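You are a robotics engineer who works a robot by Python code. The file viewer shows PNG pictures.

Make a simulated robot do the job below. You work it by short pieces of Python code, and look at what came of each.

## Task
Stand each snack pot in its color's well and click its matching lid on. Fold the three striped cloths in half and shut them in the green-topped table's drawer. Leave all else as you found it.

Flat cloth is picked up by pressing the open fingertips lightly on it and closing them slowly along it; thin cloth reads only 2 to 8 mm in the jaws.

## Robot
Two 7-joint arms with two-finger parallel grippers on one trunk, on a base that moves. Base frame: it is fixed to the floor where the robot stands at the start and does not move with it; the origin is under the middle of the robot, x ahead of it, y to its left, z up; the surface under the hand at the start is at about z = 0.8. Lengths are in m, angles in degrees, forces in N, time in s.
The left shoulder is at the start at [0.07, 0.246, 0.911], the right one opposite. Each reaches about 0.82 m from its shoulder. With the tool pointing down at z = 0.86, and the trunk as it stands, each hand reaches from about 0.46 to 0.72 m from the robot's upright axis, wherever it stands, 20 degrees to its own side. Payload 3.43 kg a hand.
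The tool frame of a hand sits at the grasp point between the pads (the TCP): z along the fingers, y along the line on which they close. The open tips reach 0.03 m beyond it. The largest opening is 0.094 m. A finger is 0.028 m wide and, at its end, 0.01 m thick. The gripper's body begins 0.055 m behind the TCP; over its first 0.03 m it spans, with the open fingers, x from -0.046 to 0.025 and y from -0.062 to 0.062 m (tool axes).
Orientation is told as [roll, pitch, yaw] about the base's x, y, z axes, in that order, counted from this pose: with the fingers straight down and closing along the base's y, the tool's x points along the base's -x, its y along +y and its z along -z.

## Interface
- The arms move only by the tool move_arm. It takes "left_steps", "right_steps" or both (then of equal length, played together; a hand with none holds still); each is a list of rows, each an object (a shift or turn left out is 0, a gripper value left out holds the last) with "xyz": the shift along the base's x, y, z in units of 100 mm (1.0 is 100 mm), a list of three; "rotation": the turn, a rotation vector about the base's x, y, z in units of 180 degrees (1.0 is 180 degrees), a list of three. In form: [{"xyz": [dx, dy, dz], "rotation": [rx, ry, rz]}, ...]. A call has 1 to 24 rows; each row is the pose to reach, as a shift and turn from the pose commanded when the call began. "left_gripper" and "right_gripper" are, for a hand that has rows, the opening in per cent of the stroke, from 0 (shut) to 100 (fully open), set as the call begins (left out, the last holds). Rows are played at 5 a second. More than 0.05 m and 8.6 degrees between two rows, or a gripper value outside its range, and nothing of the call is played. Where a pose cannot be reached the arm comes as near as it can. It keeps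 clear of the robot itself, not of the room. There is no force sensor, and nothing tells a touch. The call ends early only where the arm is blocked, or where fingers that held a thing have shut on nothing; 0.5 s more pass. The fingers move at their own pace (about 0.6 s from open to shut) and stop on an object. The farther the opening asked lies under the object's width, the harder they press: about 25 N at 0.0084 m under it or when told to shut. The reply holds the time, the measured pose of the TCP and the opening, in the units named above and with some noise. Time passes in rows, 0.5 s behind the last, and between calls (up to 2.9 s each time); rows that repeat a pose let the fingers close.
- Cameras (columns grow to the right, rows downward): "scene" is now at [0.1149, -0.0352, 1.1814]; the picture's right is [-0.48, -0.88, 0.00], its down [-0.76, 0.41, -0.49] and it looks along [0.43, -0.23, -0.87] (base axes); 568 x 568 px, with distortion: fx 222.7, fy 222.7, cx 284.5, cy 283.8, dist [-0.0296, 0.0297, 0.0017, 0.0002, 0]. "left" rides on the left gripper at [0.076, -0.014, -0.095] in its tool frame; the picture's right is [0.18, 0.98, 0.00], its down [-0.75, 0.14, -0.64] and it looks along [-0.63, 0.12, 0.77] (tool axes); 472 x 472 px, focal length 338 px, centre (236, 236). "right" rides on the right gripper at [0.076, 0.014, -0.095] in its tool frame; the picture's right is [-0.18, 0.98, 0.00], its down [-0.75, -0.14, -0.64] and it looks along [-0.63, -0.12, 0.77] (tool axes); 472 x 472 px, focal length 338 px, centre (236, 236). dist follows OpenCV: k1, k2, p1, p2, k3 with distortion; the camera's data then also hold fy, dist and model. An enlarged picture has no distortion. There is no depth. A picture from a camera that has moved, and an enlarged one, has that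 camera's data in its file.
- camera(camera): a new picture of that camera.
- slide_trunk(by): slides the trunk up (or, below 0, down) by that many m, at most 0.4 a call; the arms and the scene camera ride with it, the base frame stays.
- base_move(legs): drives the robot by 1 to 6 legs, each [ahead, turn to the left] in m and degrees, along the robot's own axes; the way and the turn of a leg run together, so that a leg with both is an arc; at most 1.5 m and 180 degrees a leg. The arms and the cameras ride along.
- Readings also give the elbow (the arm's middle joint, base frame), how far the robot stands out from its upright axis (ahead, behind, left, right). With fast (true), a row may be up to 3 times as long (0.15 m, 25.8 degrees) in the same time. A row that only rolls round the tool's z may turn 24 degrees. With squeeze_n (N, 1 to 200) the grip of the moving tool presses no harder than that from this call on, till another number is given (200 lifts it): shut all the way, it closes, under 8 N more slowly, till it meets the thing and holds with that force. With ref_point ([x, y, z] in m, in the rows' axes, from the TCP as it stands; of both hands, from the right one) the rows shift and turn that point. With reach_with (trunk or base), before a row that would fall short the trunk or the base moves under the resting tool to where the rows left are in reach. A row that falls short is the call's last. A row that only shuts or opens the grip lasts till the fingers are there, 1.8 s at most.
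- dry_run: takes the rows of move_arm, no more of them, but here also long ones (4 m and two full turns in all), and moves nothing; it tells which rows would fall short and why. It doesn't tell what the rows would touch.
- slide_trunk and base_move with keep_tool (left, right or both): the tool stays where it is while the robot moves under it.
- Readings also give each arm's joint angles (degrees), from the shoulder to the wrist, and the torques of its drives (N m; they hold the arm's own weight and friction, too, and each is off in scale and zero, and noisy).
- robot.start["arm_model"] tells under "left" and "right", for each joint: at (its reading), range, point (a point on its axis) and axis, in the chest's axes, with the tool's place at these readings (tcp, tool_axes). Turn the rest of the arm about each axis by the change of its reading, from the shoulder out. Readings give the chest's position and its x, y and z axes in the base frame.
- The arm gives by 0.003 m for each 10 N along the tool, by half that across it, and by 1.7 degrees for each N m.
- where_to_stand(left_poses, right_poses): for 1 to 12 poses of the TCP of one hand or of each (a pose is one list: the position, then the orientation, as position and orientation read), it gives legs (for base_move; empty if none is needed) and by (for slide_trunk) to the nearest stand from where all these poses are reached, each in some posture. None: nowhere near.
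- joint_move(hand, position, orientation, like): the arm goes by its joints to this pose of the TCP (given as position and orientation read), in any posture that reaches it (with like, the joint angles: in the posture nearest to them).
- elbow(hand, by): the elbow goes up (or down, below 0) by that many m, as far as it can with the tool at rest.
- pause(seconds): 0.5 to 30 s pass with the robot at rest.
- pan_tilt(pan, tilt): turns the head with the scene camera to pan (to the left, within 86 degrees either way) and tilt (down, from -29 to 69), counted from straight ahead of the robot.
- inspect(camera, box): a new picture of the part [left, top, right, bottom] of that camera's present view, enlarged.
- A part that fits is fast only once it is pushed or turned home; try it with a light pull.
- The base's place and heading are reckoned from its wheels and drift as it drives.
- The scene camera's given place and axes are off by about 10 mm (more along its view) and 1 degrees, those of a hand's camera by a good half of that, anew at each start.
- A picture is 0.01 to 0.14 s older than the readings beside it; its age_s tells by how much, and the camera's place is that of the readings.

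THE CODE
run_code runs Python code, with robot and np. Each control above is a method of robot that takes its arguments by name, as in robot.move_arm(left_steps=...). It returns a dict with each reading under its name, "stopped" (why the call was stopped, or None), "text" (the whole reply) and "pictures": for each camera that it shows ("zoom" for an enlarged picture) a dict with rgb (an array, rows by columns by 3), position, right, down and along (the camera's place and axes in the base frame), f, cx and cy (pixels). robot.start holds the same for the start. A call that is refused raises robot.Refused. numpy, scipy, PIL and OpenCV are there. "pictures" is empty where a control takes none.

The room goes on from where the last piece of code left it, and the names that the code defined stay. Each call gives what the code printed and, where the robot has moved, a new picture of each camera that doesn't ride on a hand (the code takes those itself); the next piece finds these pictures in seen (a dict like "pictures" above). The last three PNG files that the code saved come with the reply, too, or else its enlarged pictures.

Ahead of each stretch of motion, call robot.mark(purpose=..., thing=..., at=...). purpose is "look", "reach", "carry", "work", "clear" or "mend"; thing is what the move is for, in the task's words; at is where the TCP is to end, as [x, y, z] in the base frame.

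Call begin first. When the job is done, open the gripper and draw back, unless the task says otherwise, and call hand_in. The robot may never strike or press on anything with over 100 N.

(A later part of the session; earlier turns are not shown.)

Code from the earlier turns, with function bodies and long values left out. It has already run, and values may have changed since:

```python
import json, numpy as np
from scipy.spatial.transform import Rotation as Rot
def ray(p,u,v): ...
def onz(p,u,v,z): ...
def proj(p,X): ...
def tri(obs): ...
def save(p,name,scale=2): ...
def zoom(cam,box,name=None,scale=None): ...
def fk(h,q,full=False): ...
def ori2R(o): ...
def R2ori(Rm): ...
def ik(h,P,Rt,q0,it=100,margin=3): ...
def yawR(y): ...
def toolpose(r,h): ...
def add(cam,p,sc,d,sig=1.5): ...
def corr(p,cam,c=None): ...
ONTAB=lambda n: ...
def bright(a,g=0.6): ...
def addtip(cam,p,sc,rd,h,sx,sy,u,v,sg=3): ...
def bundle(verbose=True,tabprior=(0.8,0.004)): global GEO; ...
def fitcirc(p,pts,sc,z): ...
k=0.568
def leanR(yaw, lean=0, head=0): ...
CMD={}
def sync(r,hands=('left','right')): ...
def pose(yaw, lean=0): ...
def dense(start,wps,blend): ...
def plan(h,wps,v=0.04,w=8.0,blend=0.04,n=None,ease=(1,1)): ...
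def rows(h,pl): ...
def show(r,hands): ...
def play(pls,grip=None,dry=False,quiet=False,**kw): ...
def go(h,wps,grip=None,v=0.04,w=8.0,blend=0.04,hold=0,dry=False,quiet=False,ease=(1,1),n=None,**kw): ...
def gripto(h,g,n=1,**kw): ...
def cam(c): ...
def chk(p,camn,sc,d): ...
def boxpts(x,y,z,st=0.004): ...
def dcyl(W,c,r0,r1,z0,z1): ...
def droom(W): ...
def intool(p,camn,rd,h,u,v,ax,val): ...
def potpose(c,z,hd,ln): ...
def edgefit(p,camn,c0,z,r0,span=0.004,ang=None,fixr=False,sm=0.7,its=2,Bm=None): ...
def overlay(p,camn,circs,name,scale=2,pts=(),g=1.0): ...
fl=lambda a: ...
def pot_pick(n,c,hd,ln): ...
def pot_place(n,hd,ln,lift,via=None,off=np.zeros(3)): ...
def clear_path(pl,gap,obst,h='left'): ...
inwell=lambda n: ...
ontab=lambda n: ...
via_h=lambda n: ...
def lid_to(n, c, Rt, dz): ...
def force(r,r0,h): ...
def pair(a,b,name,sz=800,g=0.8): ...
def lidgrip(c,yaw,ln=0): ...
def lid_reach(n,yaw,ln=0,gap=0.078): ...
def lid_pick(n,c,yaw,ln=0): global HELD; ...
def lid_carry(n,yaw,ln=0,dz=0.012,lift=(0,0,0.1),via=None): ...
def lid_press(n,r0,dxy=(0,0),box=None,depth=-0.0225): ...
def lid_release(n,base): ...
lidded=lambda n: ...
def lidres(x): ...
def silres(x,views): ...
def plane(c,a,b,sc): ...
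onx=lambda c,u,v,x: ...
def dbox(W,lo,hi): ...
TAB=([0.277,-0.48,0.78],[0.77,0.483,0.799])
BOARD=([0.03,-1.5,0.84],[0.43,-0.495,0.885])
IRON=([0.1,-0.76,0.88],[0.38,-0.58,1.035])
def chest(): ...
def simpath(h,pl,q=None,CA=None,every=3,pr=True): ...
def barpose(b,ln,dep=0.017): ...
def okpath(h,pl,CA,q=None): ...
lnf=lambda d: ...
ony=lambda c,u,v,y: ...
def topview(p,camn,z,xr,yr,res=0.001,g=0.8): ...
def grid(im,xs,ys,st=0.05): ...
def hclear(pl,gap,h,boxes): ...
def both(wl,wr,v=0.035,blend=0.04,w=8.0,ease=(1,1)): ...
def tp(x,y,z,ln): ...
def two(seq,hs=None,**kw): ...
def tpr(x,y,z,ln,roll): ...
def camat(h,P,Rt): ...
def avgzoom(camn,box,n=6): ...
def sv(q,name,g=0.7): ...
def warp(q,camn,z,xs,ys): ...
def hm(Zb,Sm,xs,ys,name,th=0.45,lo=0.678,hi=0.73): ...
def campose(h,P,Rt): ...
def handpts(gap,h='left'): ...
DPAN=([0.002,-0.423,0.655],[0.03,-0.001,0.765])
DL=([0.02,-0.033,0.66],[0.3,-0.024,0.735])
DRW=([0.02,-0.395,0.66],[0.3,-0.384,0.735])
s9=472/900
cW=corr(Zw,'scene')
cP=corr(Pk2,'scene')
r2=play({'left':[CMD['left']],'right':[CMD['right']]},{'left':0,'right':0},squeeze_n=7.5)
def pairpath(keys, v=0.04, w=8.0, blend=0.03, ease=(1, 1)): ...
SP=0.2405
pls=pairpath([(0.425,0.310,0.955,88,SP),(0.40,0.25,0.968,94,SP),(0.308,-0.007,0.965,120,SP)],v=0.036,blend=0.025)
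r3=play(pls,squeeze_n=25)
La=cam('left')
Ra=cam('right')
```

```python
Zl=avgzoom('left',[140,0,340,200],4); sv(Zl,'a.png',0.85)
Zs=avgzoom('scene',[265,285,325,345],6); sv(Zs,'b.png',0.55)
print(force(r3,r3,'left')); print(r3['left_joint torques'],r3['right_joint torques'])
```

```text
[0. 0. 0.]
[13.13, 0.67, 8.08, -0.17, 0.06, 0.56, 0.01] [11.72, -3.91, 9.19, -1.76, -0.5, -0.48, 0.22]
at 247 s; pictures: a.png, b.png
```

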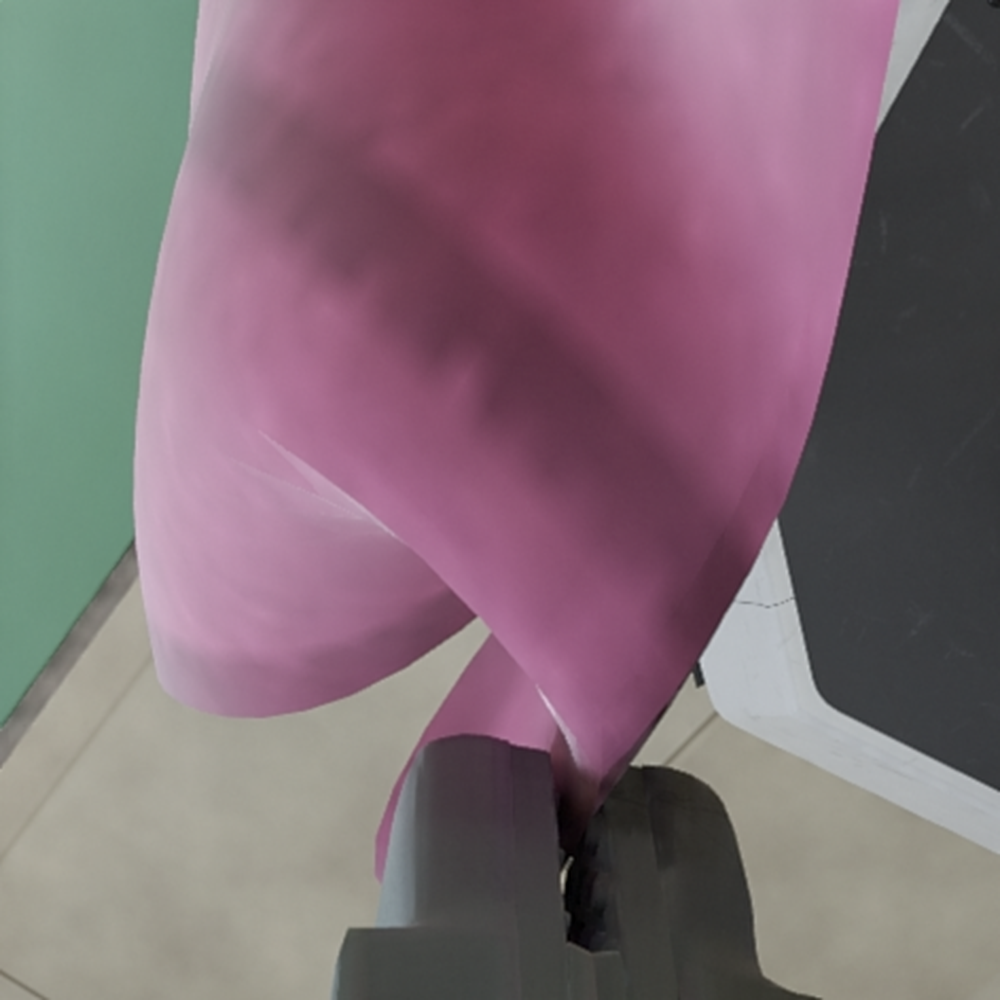

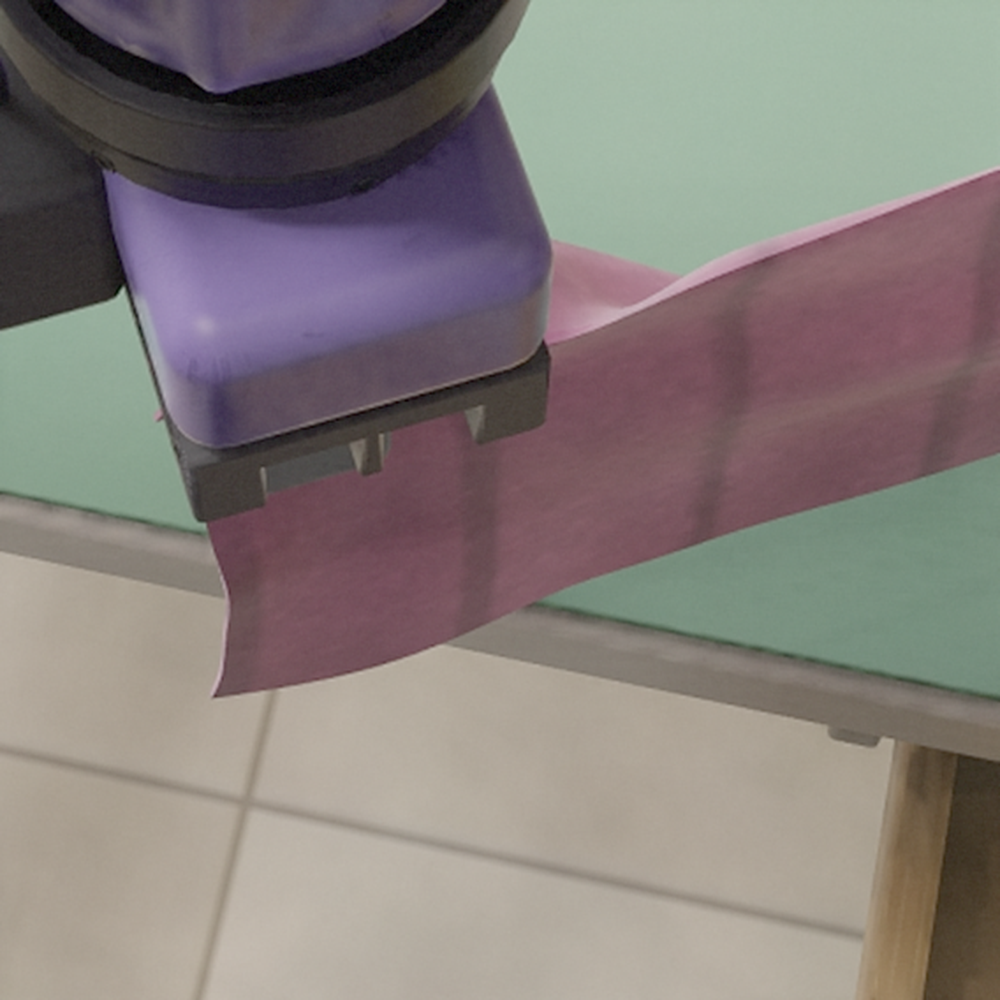

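```python
Zt=zoom('scene',[180,220,290,330]); cZt=corr(Zt,'scene')
print('FL',onz(cZt,90*k,588*k,0.8003),'FR',onz(cZt,746*k,750*k,0.8003),'near BL edge',onz(cZt,326*k,203*k,0.8003),onz(cZt,422*k,210*k,0.8003),onz(cZt,526*k,225*k,0.8003))
def camat(h,P,Rt,ref,Pref,Rref):
    c=dict(corr(ref,h)); M=Rt@Rref.T
    c['position']=P+M@(np.array(c['position'])-Pref)
    for a in('right','down','along'): c[a]=M@np.array(c[a])
    return c
Pl3,Rl3=toolpose(r3,'left'); Pl2,Rl2=toolpose(r2,'left'); Pr3,Rr3=toolpose(r3,'right'); Pr2,Rr2=toolpose(r2,'right')
c2l=camat('left',Pl2,Rl2,La,Pl3,Rl3); c2r=camat('right',Pr2,Rr2,Ra,Pr3,Rr3)
print('FL(left cam)',onz(c2l,860*s9,485*s9,0.8003),'BR(right cam)',onz(c2r,32*s9,373*s9,0.8003))
print('far edge before: stripe2',onz(cP,408*k,138*k,0.8003),'stripe3',onz(cP,510*k,152*k,0.8003))
cl=corr(Zl,'left'); cs_=corr(Zs,'scene')
u=-Rl3[:,0]; n=np.cross(u,[0,0,1]); tipL=Pl3+0.03*Rl3[:,2]
def loc(X): d=X-tipL; return np.round([d@n,d@u,d[2]],3)
print('n',n)
for z in (0.82,0.83,0.84,0.85,0.86): print(z,'far corner?',loc(onz(cl,160*0.472,690*0.472,z)),'scene tiny',loc(onz(cs_,156*k,416*k,z)),'near corner',loc(onz(cs_,215*k,697*k,z)))
```

```text
FL [0.3264 0.4558 0.8003] FR [0.316  0.1862 0.8003] near BL edge [0.5304 0.4402 0.8003] [0.5357 0.3974 0.8003] [0.5375 0.3499 0.8003]
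FL(left cam) [0.3261 0.4572 0.8003] BR(right cam) [0.5243 0.1727 0.8003]
far edge before: stripe2 [0.5548 0.3984 0.8003] stripe3 [0.5568 0.3537 0.8003]
n [ 0.8669  0.4985 -0.    ]
0.82 far corner? [ 0.044  0.042 -0.116] scene tiny [ 0.056  0.012 -0.116] near corner [-0.001  0.017 -0.116]
0.83 far corner? [ 0.043  0.037 -0.106] scene tiny [ 0.051  0.013 -0.106] near corner [-0.005  0.017 -0.106]
0.84 far corner? [ 0.042  0.033 -0.096] scene tiny [ 0.047  0.013 -0.096] near corner [-0.008  0.018 -0.096]
0.85 far corner? [ 0.041  0.028 -0.086] scene tiny [ 0.043  0.014 -0.086] near corner [-0.012  0.018 -0.086]
0.86 far corner? [ 0.04   0.023 -0.076] scene tiny [ 0.038  0.015 -0.076] near corner [-0.015  0.019 -0.076]
at 247 s; pictures: 557_zoom.png
```

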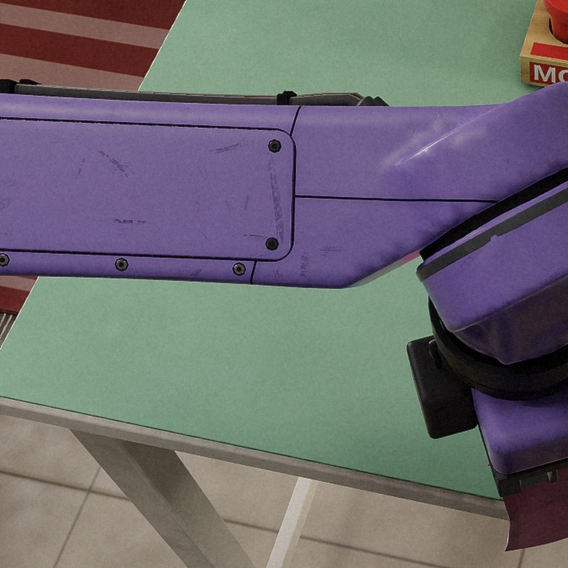

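```python
print([j['range'] for j in robot.start['arm_model']['left']['joints']] if 'joints' in robot.start['arm_model']['left'] else robot.start['arm_model']['left'])
Cc,A=chest(); Rz30=Rot.from_euler('z',-29.7,degrees=True).as_matrix(); CA2=(Cc,Rz30@A)
def tpy(x,y,z,ln,dyaw=0,roll=0):
    Rt=Rot.from_rotvec([np.radians(roll),0,0]).as_matrix()@leanR(90,ln,0)@Rot.from_rotvec([0,0,-np.radians(dyaw)]).as_matrix()
    return np.array([x,y,z])-0.03*Rt[:,2],Rt
sav=dict(CMD)
for h in CMD: CMD[h]=(Cc*[1,1,0]+Rz30@(sav[h][0]-Cc*[1,1,0]),Rz30@sav[h][1])
print(CMD['left'][0],CMD['right'][0])
for ln in (-25,-40,-55):
  for dy in (0,20):
    for x,z in ((0.13,0.85),(0.18,0.87)):
        print(ln,dy,x,z,okpath('left',plan('left',[tpy(x,-0.088,z,ln,dy)]),CA2),okpath('right',plan('right',[tpy(x,-0.328,z,ln,0)]),CA2)[0],hclear([tpy(x,-0.088,z,ln,dy)],0.003,'left',[TAB]))
CMD.update(sav)
```

```text
{'at': [123.04, 13.17, 75.09, 95.55, 91.71, 98.01, -134.15], 'range': [[-66.0, 170.0], [-23.0, 147.0], [-147.0, 147.0], [2.0, 144.0], [-164.0, 164.0], [-164.0, 164.0], [-172.0, 172.0]], 'point': [[0.0699, 0.1772, 0.0001], [0.0699, 0.2464, 0.0], [0.1408, 0.2662, 0.0462], [0.3159, 0.2844, 0.1509], [0.367, 0.1859, 0.1507], [0.4226, -0.0321, 0.1173], [0.4226, -0.0321, 0.0623]], 'axis': [[0.0, -1.0, 0.0001], [-0.5453, 0.0001, 0.8382], [-0.8162, -0.2279, -0.5309], [0.4778, 0.2505, -0.842], [-0.2444, 0.9585, 0.1465], [0.6205, 0.6034, 0.5009], [-0.0002, -0.001, 1.0]], 'slides': [False, False, False, False, False, False, False], 'tcp': [0.4227, -0.0319, -0.0727], 'tool_axes': [[-1.0, -0.0012, -0.0002], [-0.0012, 1.0, 0.001], [0.0002, 0.001, -1.0]]}
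[ 0.2503 -0.0869  0.965 ] [ 0.2516 -0.3274  0.965 ]
-25 0 0.13 0.85 (True, array([ 66.,  23.,  86., 115.,  53.,  96., -15.]), array([ 84.,  25.,  87., 118.,  59., 105., -13.])) True [121]
-25 0 0.18 0.87 (True, array([ 70.,  25.,  87., 110.,  54.,  99., -22.]), array([ 84.,  26.,  88., 117.,  64., 105., -16.])) True [108]
-25 20 0.13 0.85 (True, array([ 63.,  23.,  87., 115.,  52.,  99., -13.]), array([ 84.,  25.,  89., 117.,  57., 106.,   5.])) True [116]
-25 20 0.18 0.87 (True, array([ 68.,  25.,  87., 110.,  53., 102., -14.]), array([ 85.,  25.,  91., 117.,  61., 106.,  -3.])) True [104]
-40 0 0.13 0.85 (True, array([ 62.,  24.,  87., 106.,  54.,  97., -26.]), array([ 84.,  26.,  89., 117.,  72., 105., -16.])) True [94]
-40 0 0.18 0.87 (True, array([ 66.,  25.,  88., 100.,  54., 102., -34.]), array([ 85.,  26.,  91., 116.,  76., 105., -17.])) True [100]
-40 20 0.13 0.85 (True, array([ 59.,  24.,  87., 106.,  54., 100., -14.]), array([ 84.,  25.,  91., 116.,  69., 106.,  -7.])) True [89]
-40 20 0.18 0.87 (True, array([ 65.,  25.,  87., 100.,  54., 104., -15.]), array([ 85.,  25.,  93., 116.,  73., 106., -15.])) True [97]
-55 0 0.13 0.85 (True, array([ 58.,  23.,  88.,  95.,  54., 101., -39.]), array([ 84.,  26.,  91., 116.,  83., 105., -16.])) True [70]
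-55 0 0.18 0.87 (True, array([ 63.,  23.,  88.,  89.,  54., 103., -47.]), array([ 85.,  26.,  91., 116.,  85., 109., -17.])) True [74]
-55 20 0.13 0.85 (True, array([ 56.,  23.,  87.,  95.,  54., 104., -19.]), array([ 85.,  25.,  92., 116.,  80., 106., -15.])) True [60]
-55 20 0.18 0.87 (True, array([ 62.,  23.,  88.,  89.,  54., 106., -27.]), array([ 85.,  25.,  92., 116.,  83., 110., -16.])) True [70]
at 247 s; pictures: none, as the robot has not moved
```

```python
robot.mark(purpose='carry',thing='pink striped cloth',at=[0.25,-0.087,0.965])
r=robot.base_move(legs=[[0,-29.7]]); sync(r); print(r['stopped']); print(r['text'])
La=cam('left'); Ra=cam('right'); pair(La,Ra,'a.png',900,0.8)
Zd=zoom('scene',[260,280,400,420],'z.png'); cZd=corr(Zd,'scene')
```

```text
None
clock: 249.1
left_position: [0.2509, -0.0851, 0.965]
left_orientation: [-0.2, 0.0, 90.5]
left_finger_gap: 0.002
left_joint angles: [86.8, 25.1, 86.7, 117.6, 51.6, 105.8, -15.1]
left_joint torques: [13.38, -0.47, 7.83, 0.06, 0.15, 0.53, 0.0]
left_elbow: [0.323, 0.241, 1.174]
right_position: [0.2532, -0.3242, 0.9647]
right_orientation: [-0.1, 0.1, 90.5]
right_finger_gap: 0.0026
right_joint angles: [119.7, 57.2, 51.0, 122.2, -59.3, -83.7, -22.9]
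right_joint torques: [10.74, -4.17, 9.61, -2.16, -0.46, -0.3, 0.27]
right_elbow: [0.002, -0.521, 1.262]
trunk travel left (down, up): [-0.771, 0.069]
robot x, y, heading: [-0.0947, 0.0003, -15.2]
stands out: [0.48, 0.27, 0.4, 0.55]
chest position: [-0.0975, 0.0011, 1.1909]
chest axes: [[0.9654, -0.2607, -0.0003], [0.2607, 0.9654, -0.0006], [0.0005, 0.0005, 1.0]]
head pan, tilt: [0.0, 60.0]
at 250 s; pictures: scene, a.png, z.png
```

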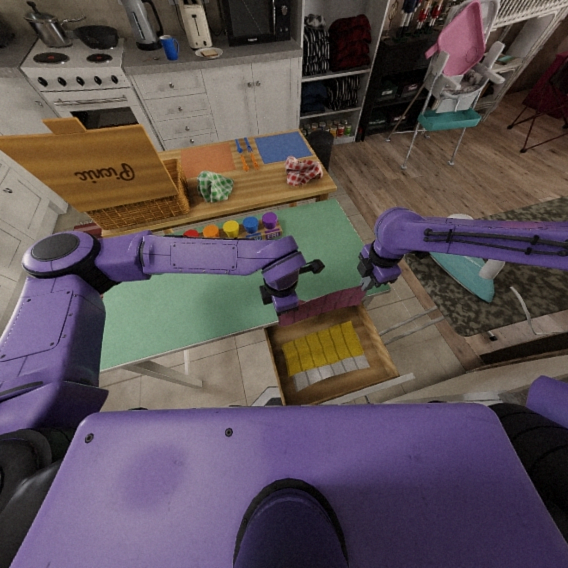

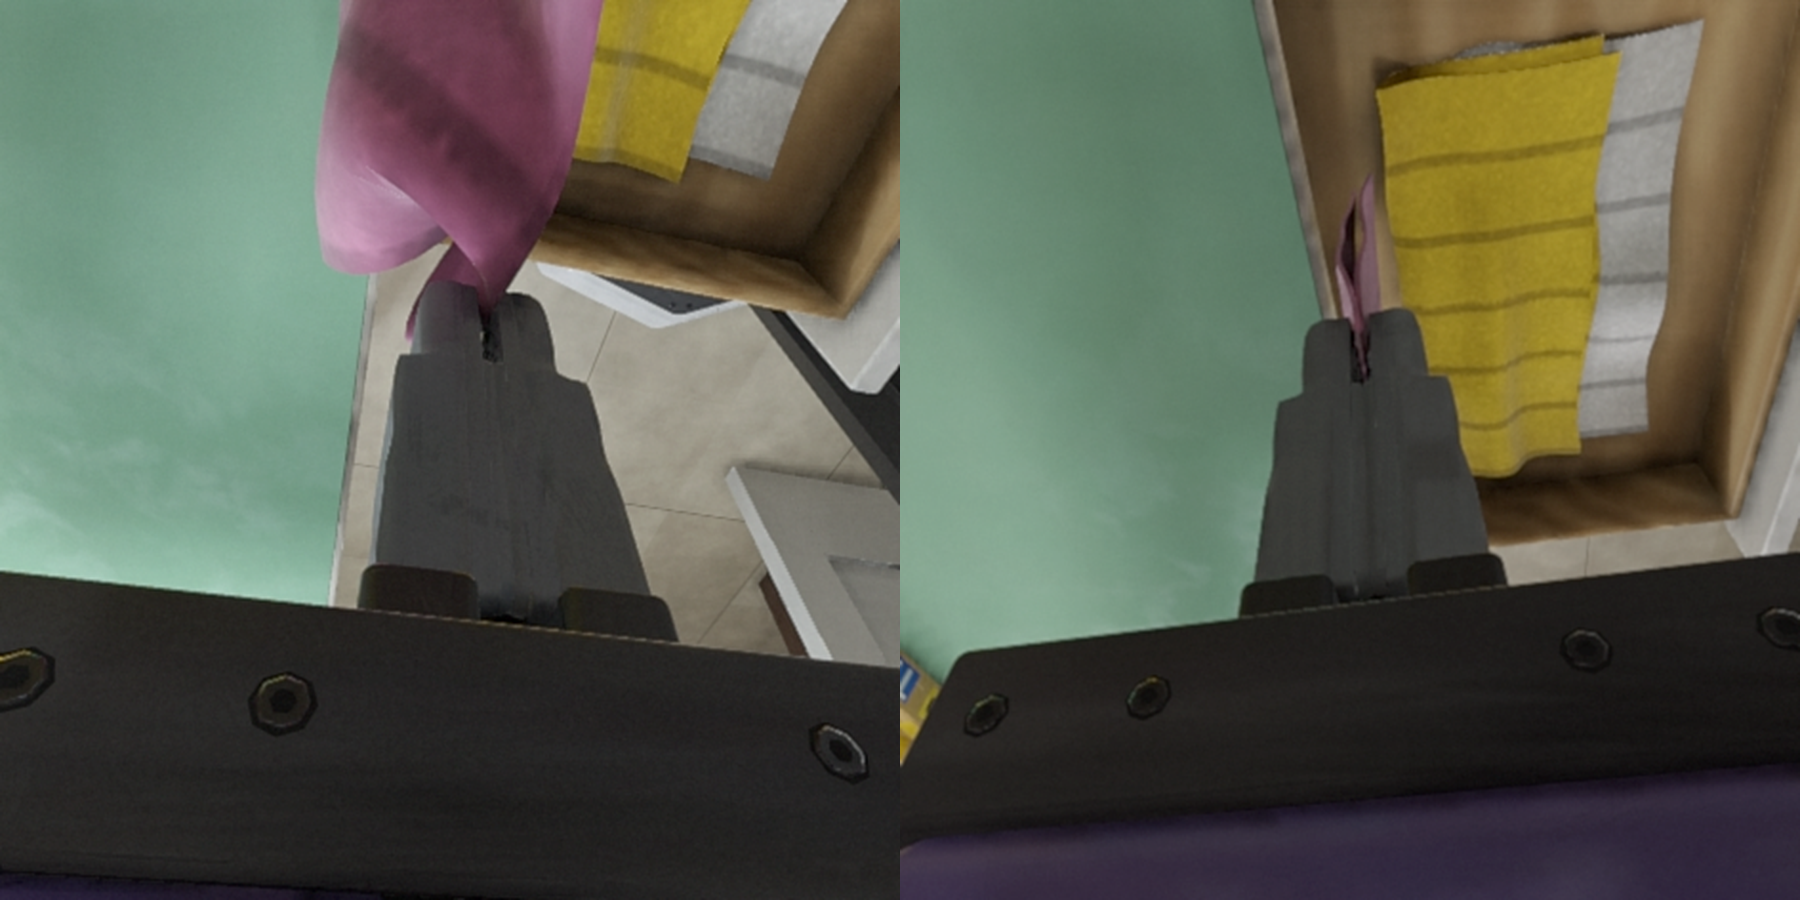

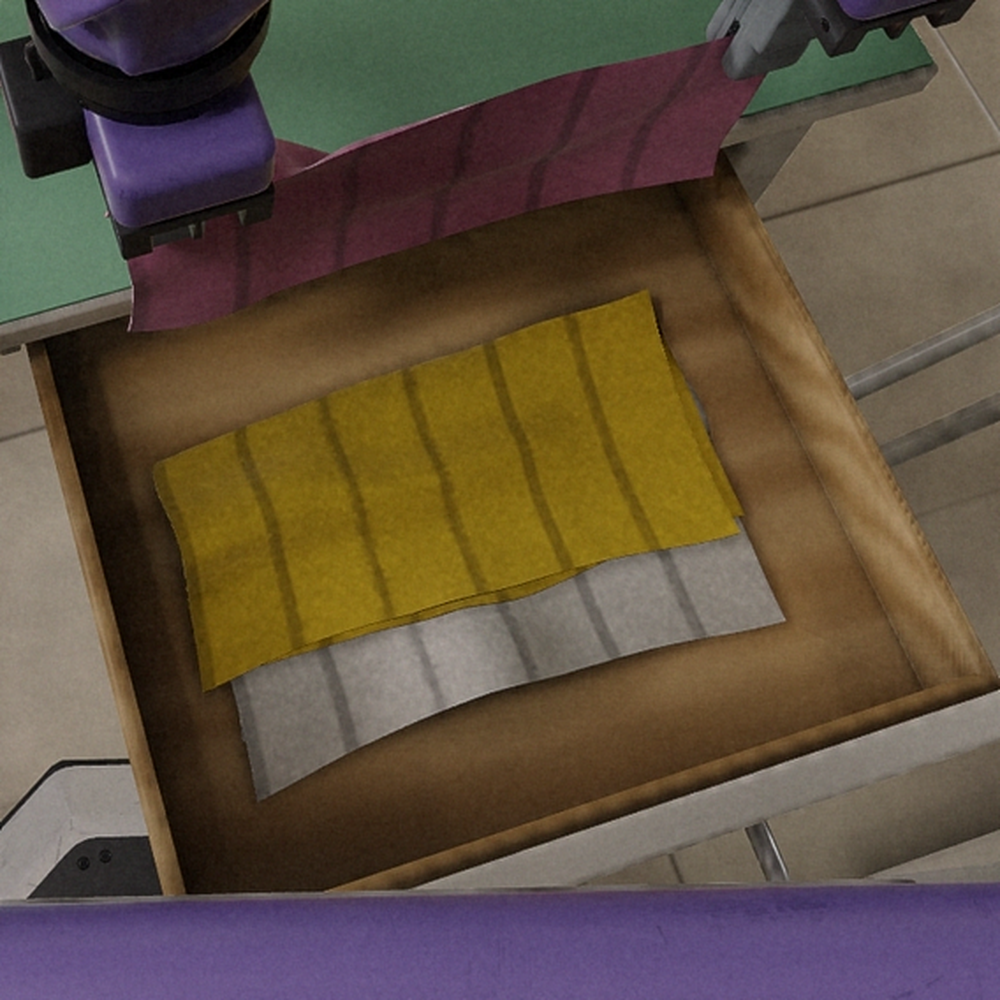

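```python
print('wFL before',onz(cW,392*k,681*k,0.679),'now',onz(cZd,258*k,801*k,0.679),'wFR',onz(cZd,786*k,621*k,0.6793),'tabFR',onz(cZd,936*k,64*k,0.7988))
YL,YR=-0.0875,-0.328
pls=both([tpy(0.21,YL,0.92,-14,4),tpy(0.16,YL,0.862,-45,16)],[tpy(0.21,YR,0.92,-14),tpy(0.16,YR,0.862,-45)],v=0.035,blend=0.04)
print(len(pls['left']),okpath('left',pls['left'],chest()),okpath('right',pls['right'],chest()),hclear(pls['left'],0.003,'left',[TAB]),hclear(pls['right'],0.003,'right',[TAB,BOARD,IRON]))
robot.mark(purpose='carry',thing='pink striped cloth',at=pls['left'][-1][0].tolist())
r4=play(pls)
La=cam('left'); Ra=cam('right'); pair(La,Ra,'a.png',900,0.8)
Zd=zoom('scene',[260,280,400,420],'z.png'); cZd=corr(Zd,'scene')
```

```text
wFL before [ 0.0706 -0.0743  0.679 ] now [ 0.0707 -0.0745  0.679 ] wFR [ 0.0737 -0.3383  0.6793] tabFR [ 0.2772 -0.481   0.7988]
8 (True, array([ 62.,  24.,  88.,  99.,  54., 103., -20.]), array([ 85.,  25.,  92., 117.,  76., 106., -15.])) (True, array([ 104.,   37.,   42.,   99.,  -56., -106.,  -27.]), array([120.,  56.,  50., 121., -22., -86., -23.])) [81] [85, 76, 142]
left pos [0.1809, -0.0882, 0.8838] ori [44.0, -11.1, 101.4] gap 0.002 err mm [-0.3 -0.7  0.6] q [62.6, 24.1, 91.3, 98.9, 76.9, 102.8, -19.6]
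right pos [0.1812, -0.3281, 0.8834] ori [44.9, -0.3, 89.8] gap 0.0026 err mm [-0.  -0.1  0.2] q [104.7, 36.7, 41.6, 99.2, -21.9, -105.7, -27.6]
at 253 s; pictures: scene, a.png, z.png
```

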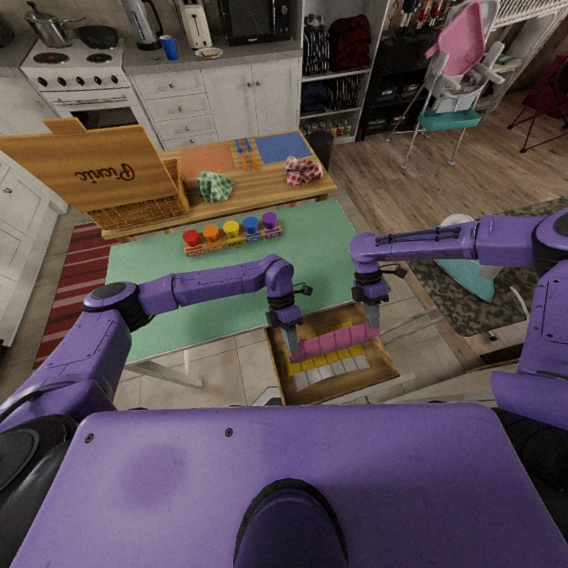

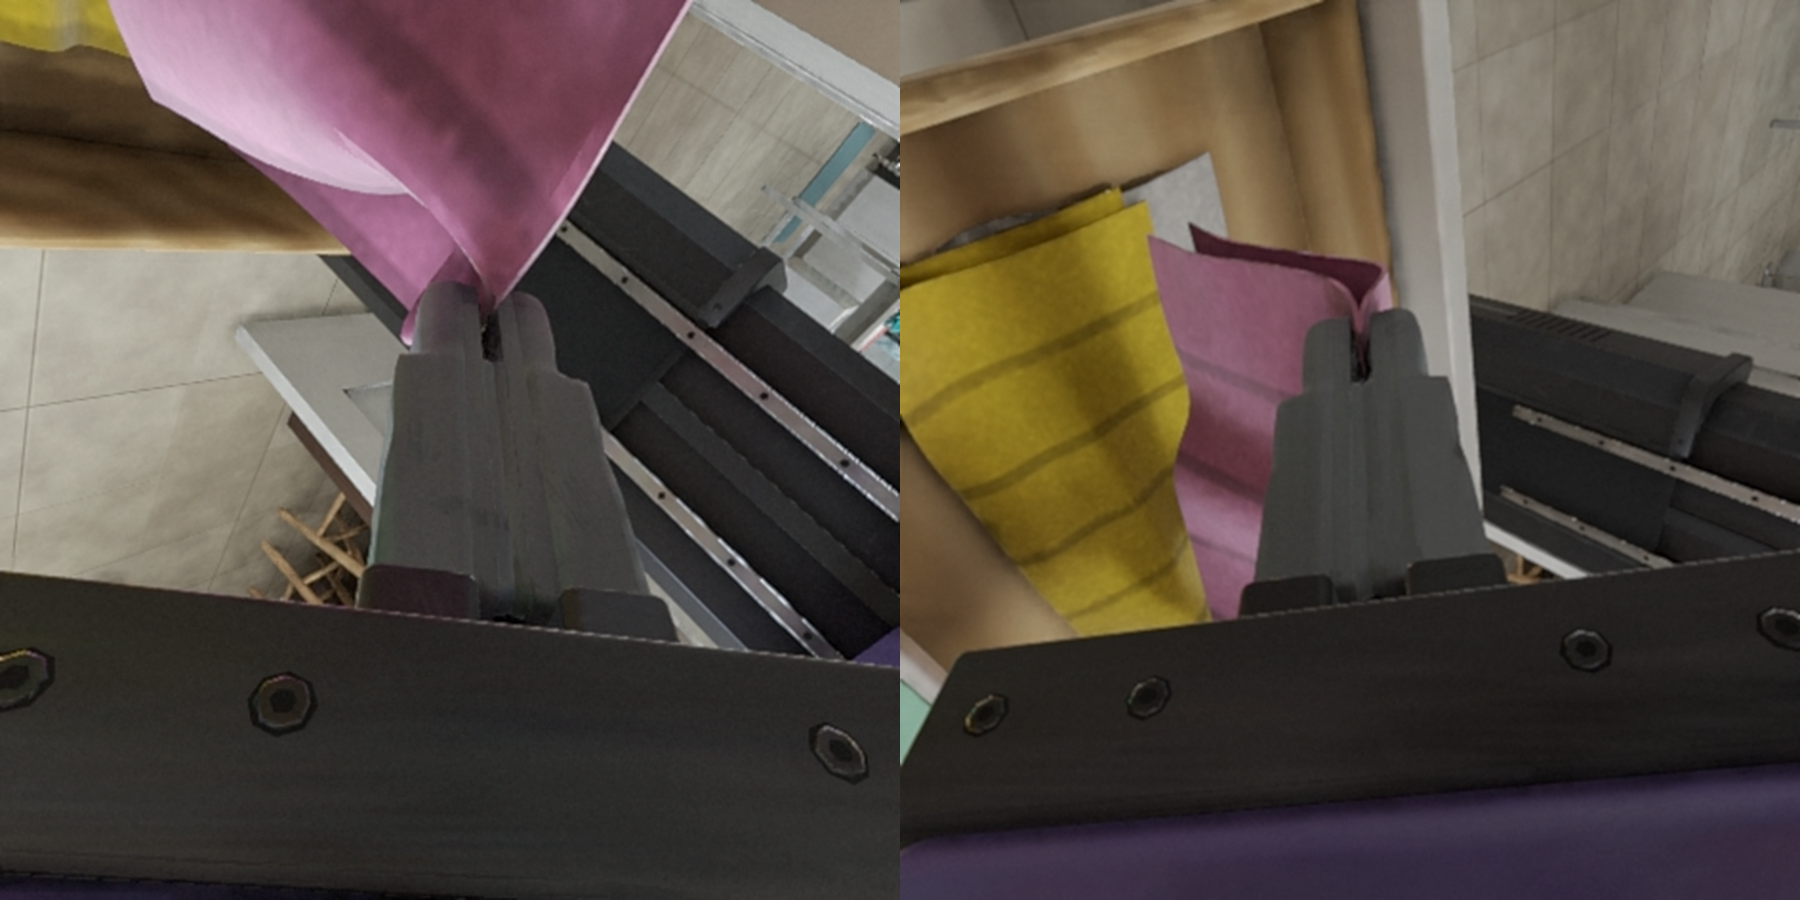

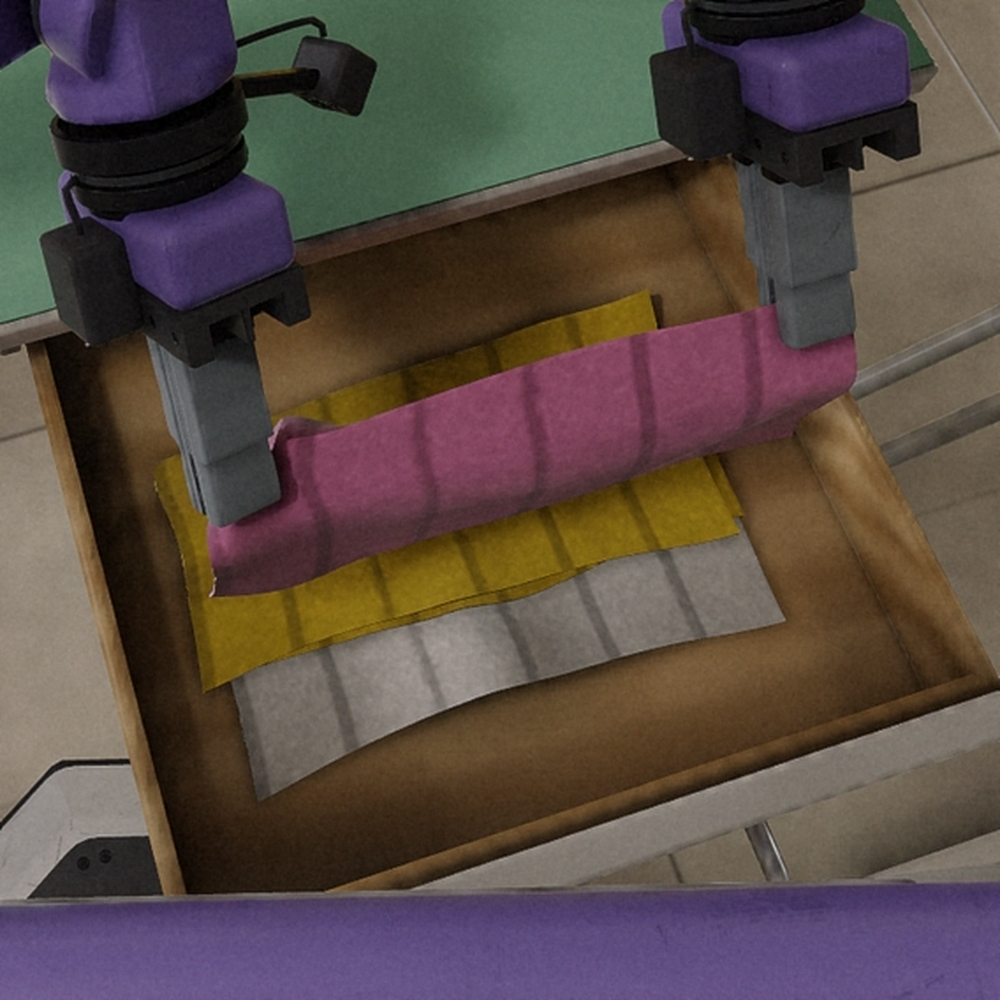

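```python
Zl=avgzoom('left',[170,70,290,190],4); sv(Zl,'a.png',0.8)
Zs=avgzoom('scene',[278,328,318,368],8); sv(Zs,'b.png',0.6)
Zl2=avgzoom('left',[40,0,300,260],4); sv(Zl2,'c.png',0.9)
```

```text
at 256 s; pictures: a.png, b.png, c.png
```

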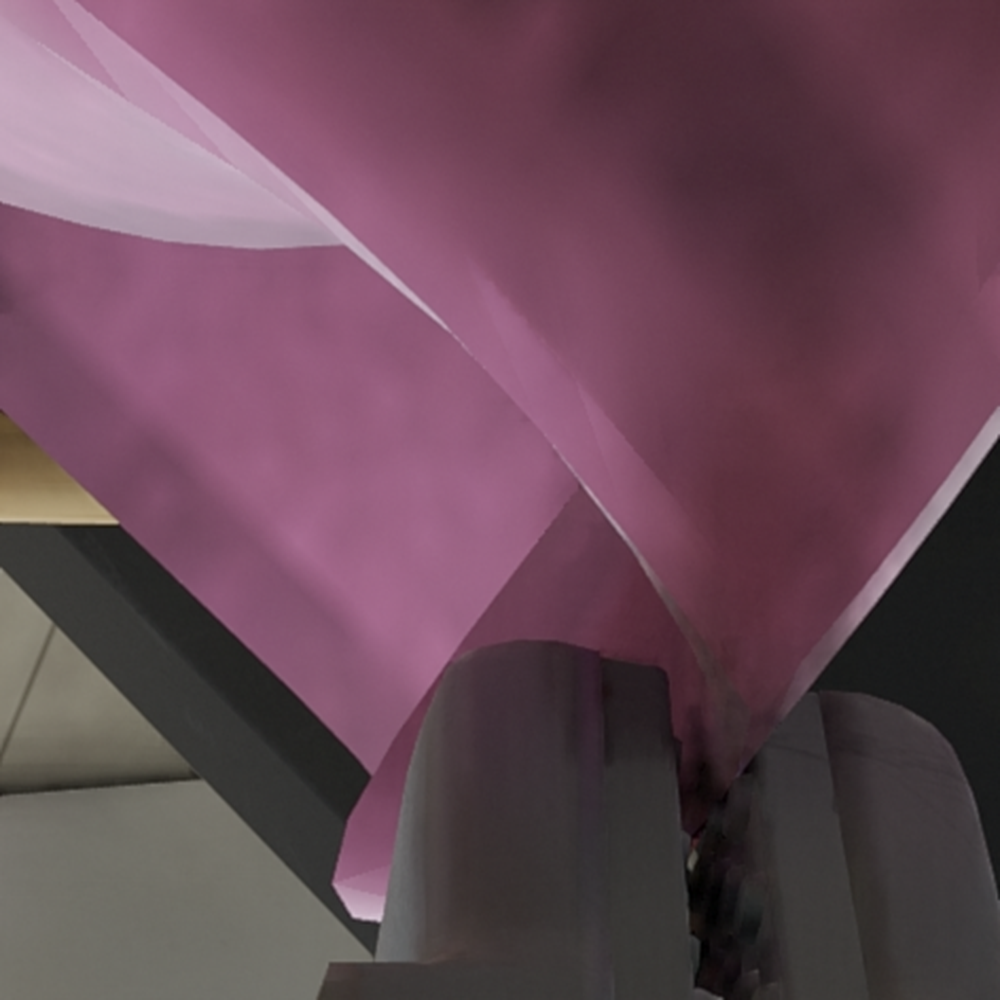

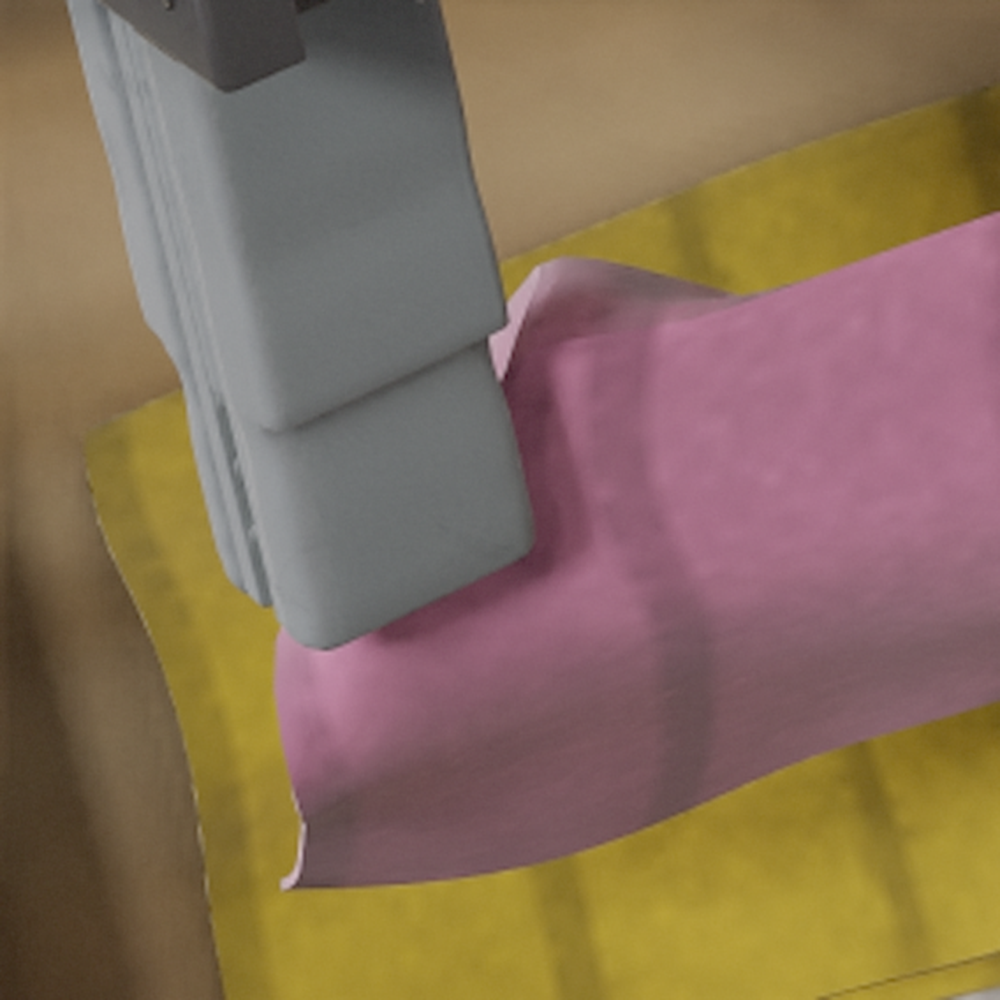

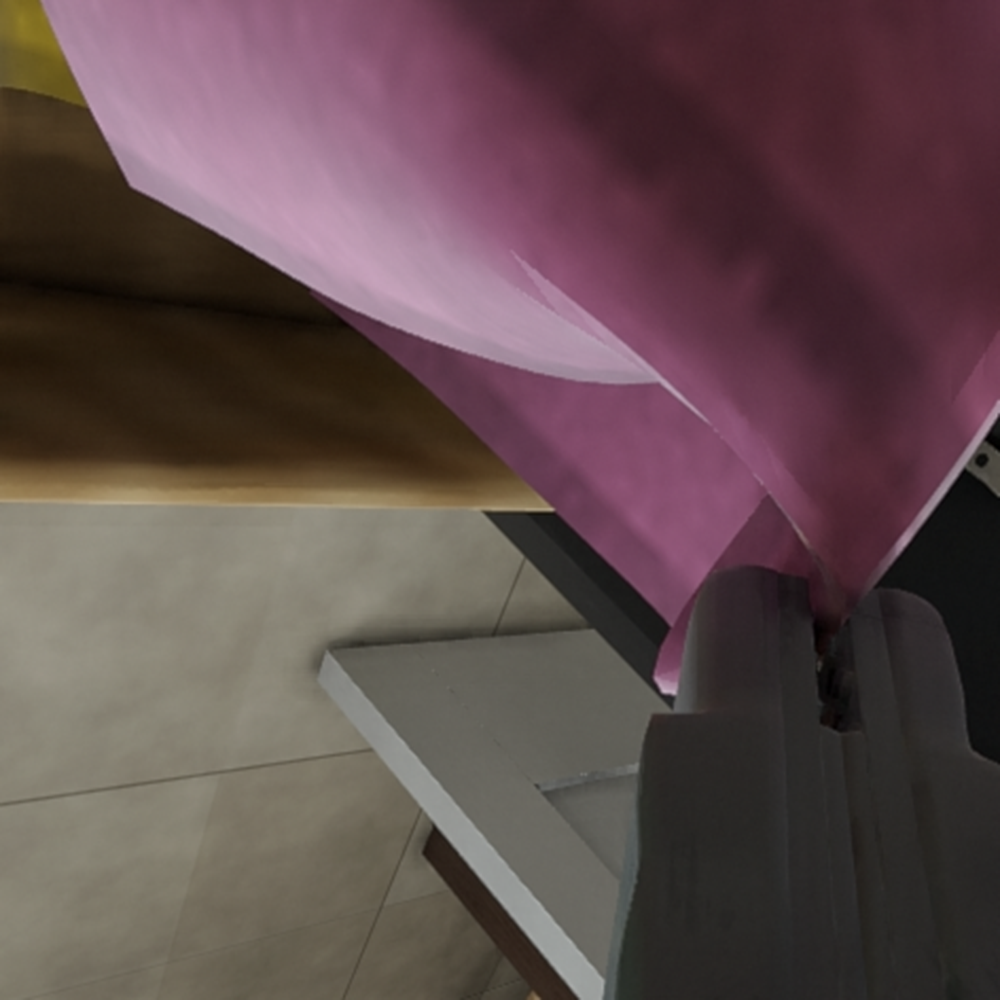

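```python
seq=[(0.215,0.845,-2),(0.228,0.818,9),(0.18,0.787,12),(0.15,0.760,12),(0.118,0.728,11),(0.087,0.701,9)]
pls=both([tpy(x,YL,z,ln) for x,z,ln in seq],[tpy(x,YR,z,ln) for x,z,ln in seq],v=0.021,blend=0.012,w=8.3)
print(len(pls['left']),okpath('left',pls['left'],chest()),okpath('right',pls['right'],chest()),hclear(pls['left'],0.026,'left',[TAB,DPAN,DL]),hclear(pls['right'],0.026,'right',[TAB,DPAN,DRW,BOARD]))
for a,b in zip(pls['left'],pls['right']):
    ta=a[0]+0.03*a[1][:,2]; tb=b[0]+0.03*b[1][:,2]; print(ta.round(3),tb.round(3),round(float(np.linalg.norm(ta-tb)),4))
d=play(pls,dry=True)
```

```text
17 (True, array([ 60.,   2.,  58., 101.,  14.,  96., -19.]), array([ 78.,  24.,  90., 118.,  74., 102.,  19.])) (True, array([  85.,   39.,   32.,  102., -140., -102.,  -28.]), array([110.,  70.,  45., 134., -27., -54.,   0.])) [41, 11, 40] [38, 11, 42, 57]
[ 0.165 -0.087  0.86 ] [ 0.165 -0.328  0.86 ] 0.2408
[ 0.175 -0.087  0.856] [ 0.175 -0.328  0.856] 0.2411
[ 0.184 -0.087  0.852] [ 0.185 -0.328  0.852] 0.2413
[ 0.194 -0.087  0.849] [ 0.196 -0.328  0.849] 0.2412
[ 0.204 -0.087  0.847] [ 0.206 -0.328  0.846] 0.241
[ 0.212 -0.087  0.843] [ 0.216 -0.328  0.84 ] 0.2405
[ 0.224 -0.088  0.825] [ 0.225 -0.328  0.821] 0.2405
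[ 0.215 -0.088  0.81 ] [ 0.212 -0.328  0.808] 0.2405
[ 0.198 -0.088  0.799] [ 0.195 -0.328  0.797] 0.2405
[ 0.181 -0.088  0.787] [ 0.179 -0.328  0.786] 0.2405
[ 0.165 -0.088  0.774] [ 0.164 -0.328  0.772] 0.2405
[ 0.15  -0.088  0.76 ] [ 0.149 -0.328  0.759] 0.2405
[ 0.135 -0.088  0.745] [ 0.134 -0.328  0.744] 0.2405
[ 0.12  -0.088  0.73 ] [ 0.12  -0.328  0.73 ] 0.2405
[ 0.105 -0.088  0.716] [ 0.104 -0.328  0.716] 0.2405
[ 0.093 -0.088  0.706] [ 0.092 -0.328  0.706] 0.2405
[ 0.087 -0.088  0.701] [ 0.087 -0.328  0.701] 0.2405
dry 17 rows: every row is in reach
at 256 s; pictures: scene
```

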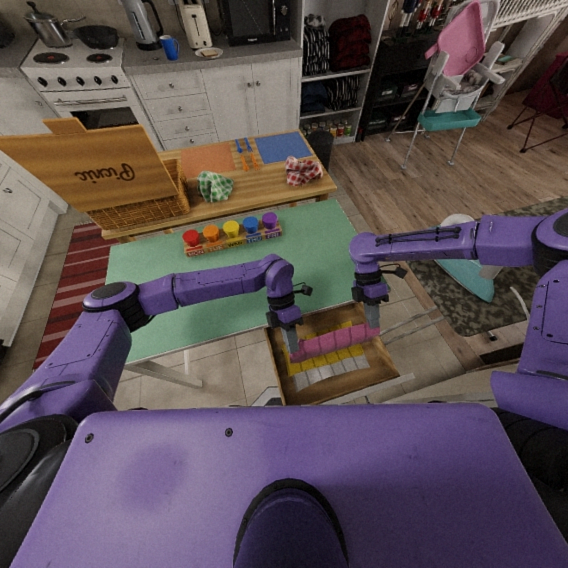

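```python
robot.mark(purpose='carry',thing='pink striped cloth',at=pls['left'][-1][0].tolist())
r5=play({h:p_[:12] for h,p_ in pls.items()})
La=cam('left'); Ra=cam('right'); pair(La,Ra,'a.png',900,0.8)
Zd=zoom('scene',[260,300,390,430],'z.png'); cZd=corr(Zd,'scene')
```

```text
left pos [0.1433, -0.0884, 0.7897] ori [-11.9, 0.2, 90.1] gap 0.002 err mm [-0.6 -0.9  0.5] q [70.0, 8.7, 63.8, 116.3, 18.7, 99.3, 13.1]
right pos [0.1426, -0.328, 0.7884] ori [-12.0, -0.1, 90.0] gap 0.0026 err mm [-0.   0.   0.4] q [95.3, 71.0, 36.3, 133.9, -124.6, -58.6, -7.6]
at 259 s; pictures: scene, a.png, z.png
```

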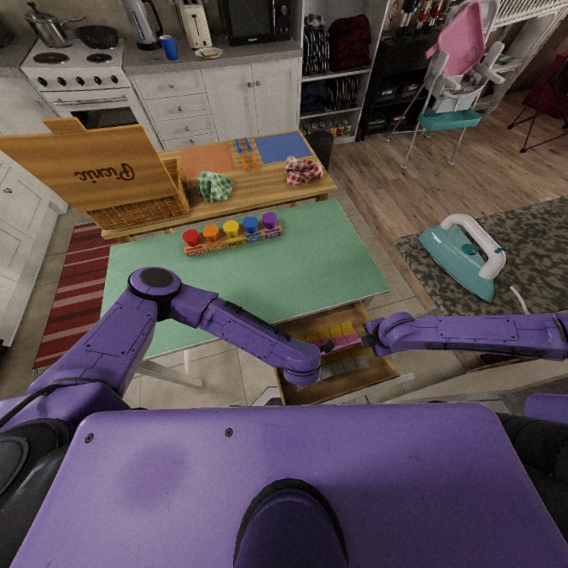

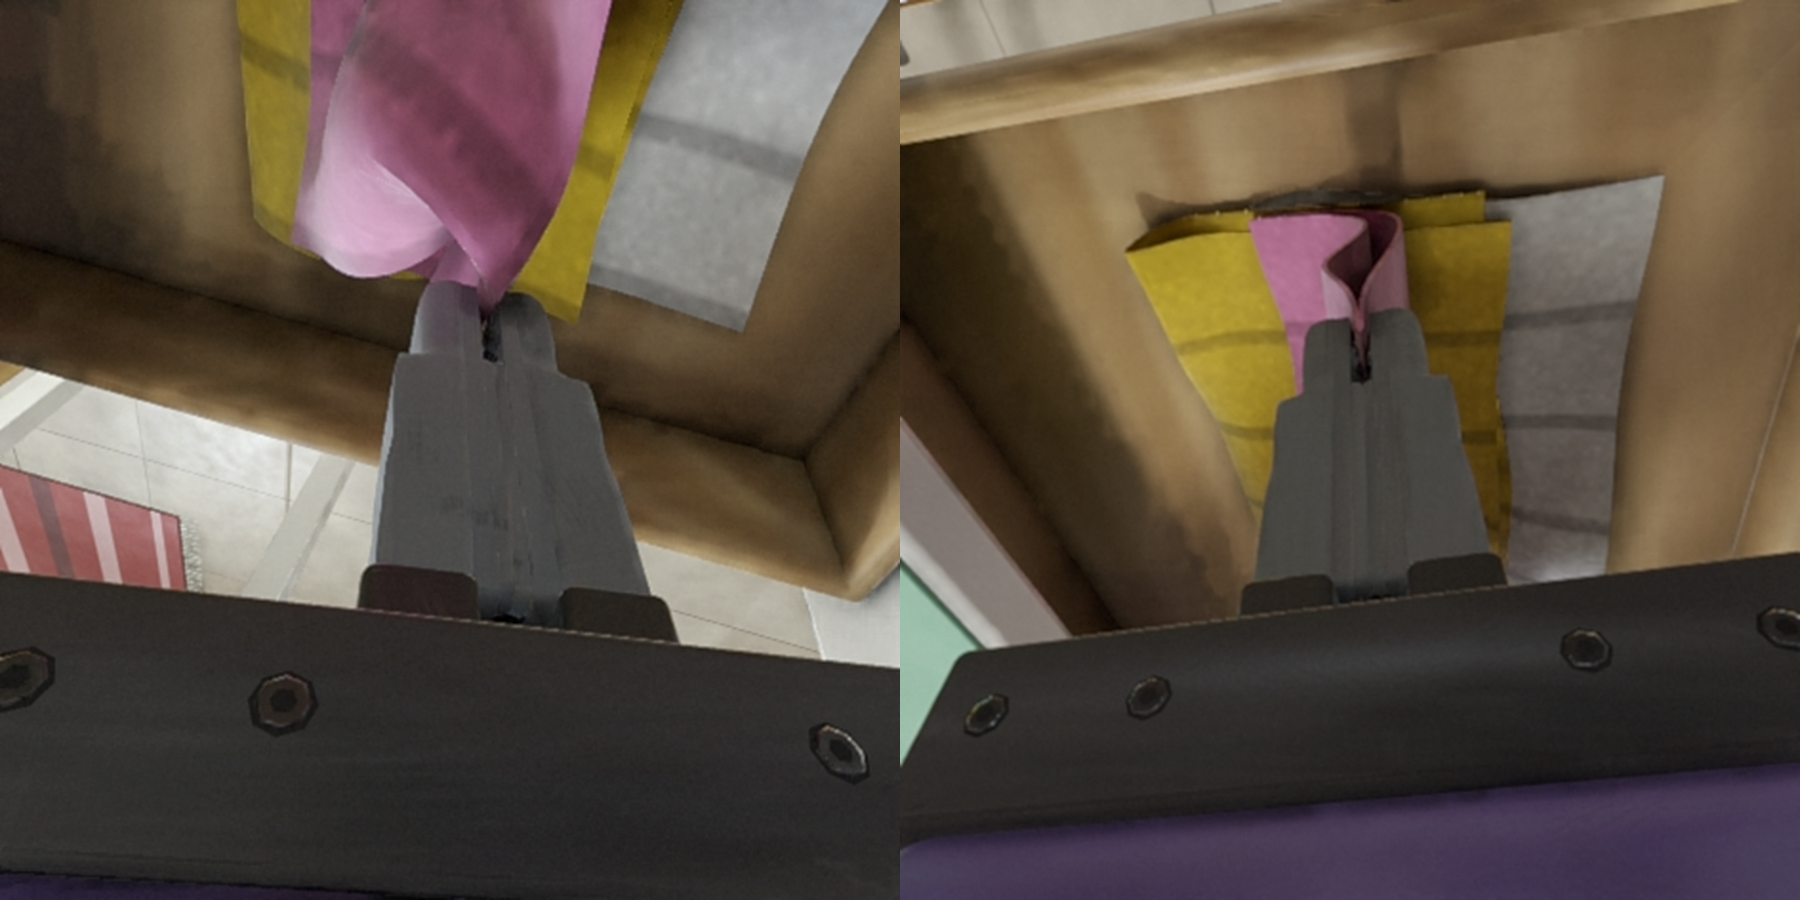

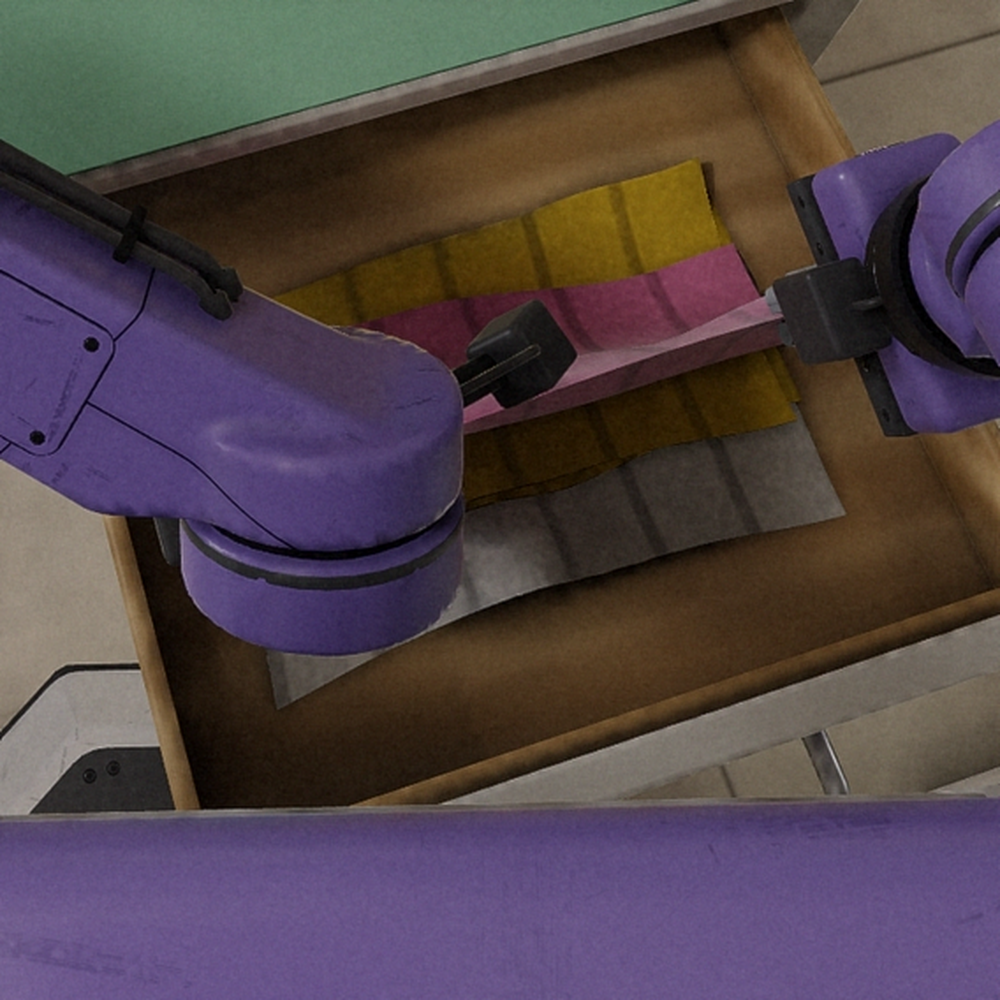

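```python
r6=play({h:p_[12:] for h,p_ in pls.items()})
La=cam('left'); Ra=cam('right'); pair(La,Ra,'a.png',900,0.8)
Zd=zoom('scene',[260,300,390,430],'z.png'); cZd=corr(Zd,'scene')
```

```text
left pos [0.0819, -0.088, 0.731] ori [-9.2, 0.0, 90.0] gap 0.0021 err mm [-0.4 -0.5  0.4] q [60.1, 2.4, 58.2, 109.3, 13.6, 96.2, 19.2]
right pos [0.0823, -0.3279, 0.7301] ori [-9.1, -0.1, 90.0] gap 0.0026 err mm [-0.   0.1 -0.5] q [84.4, 69.5, 32.6, 130.4, -140.1, -53.9, 0.0]
at 260 s; pictures: scene, a.png, z.png
```

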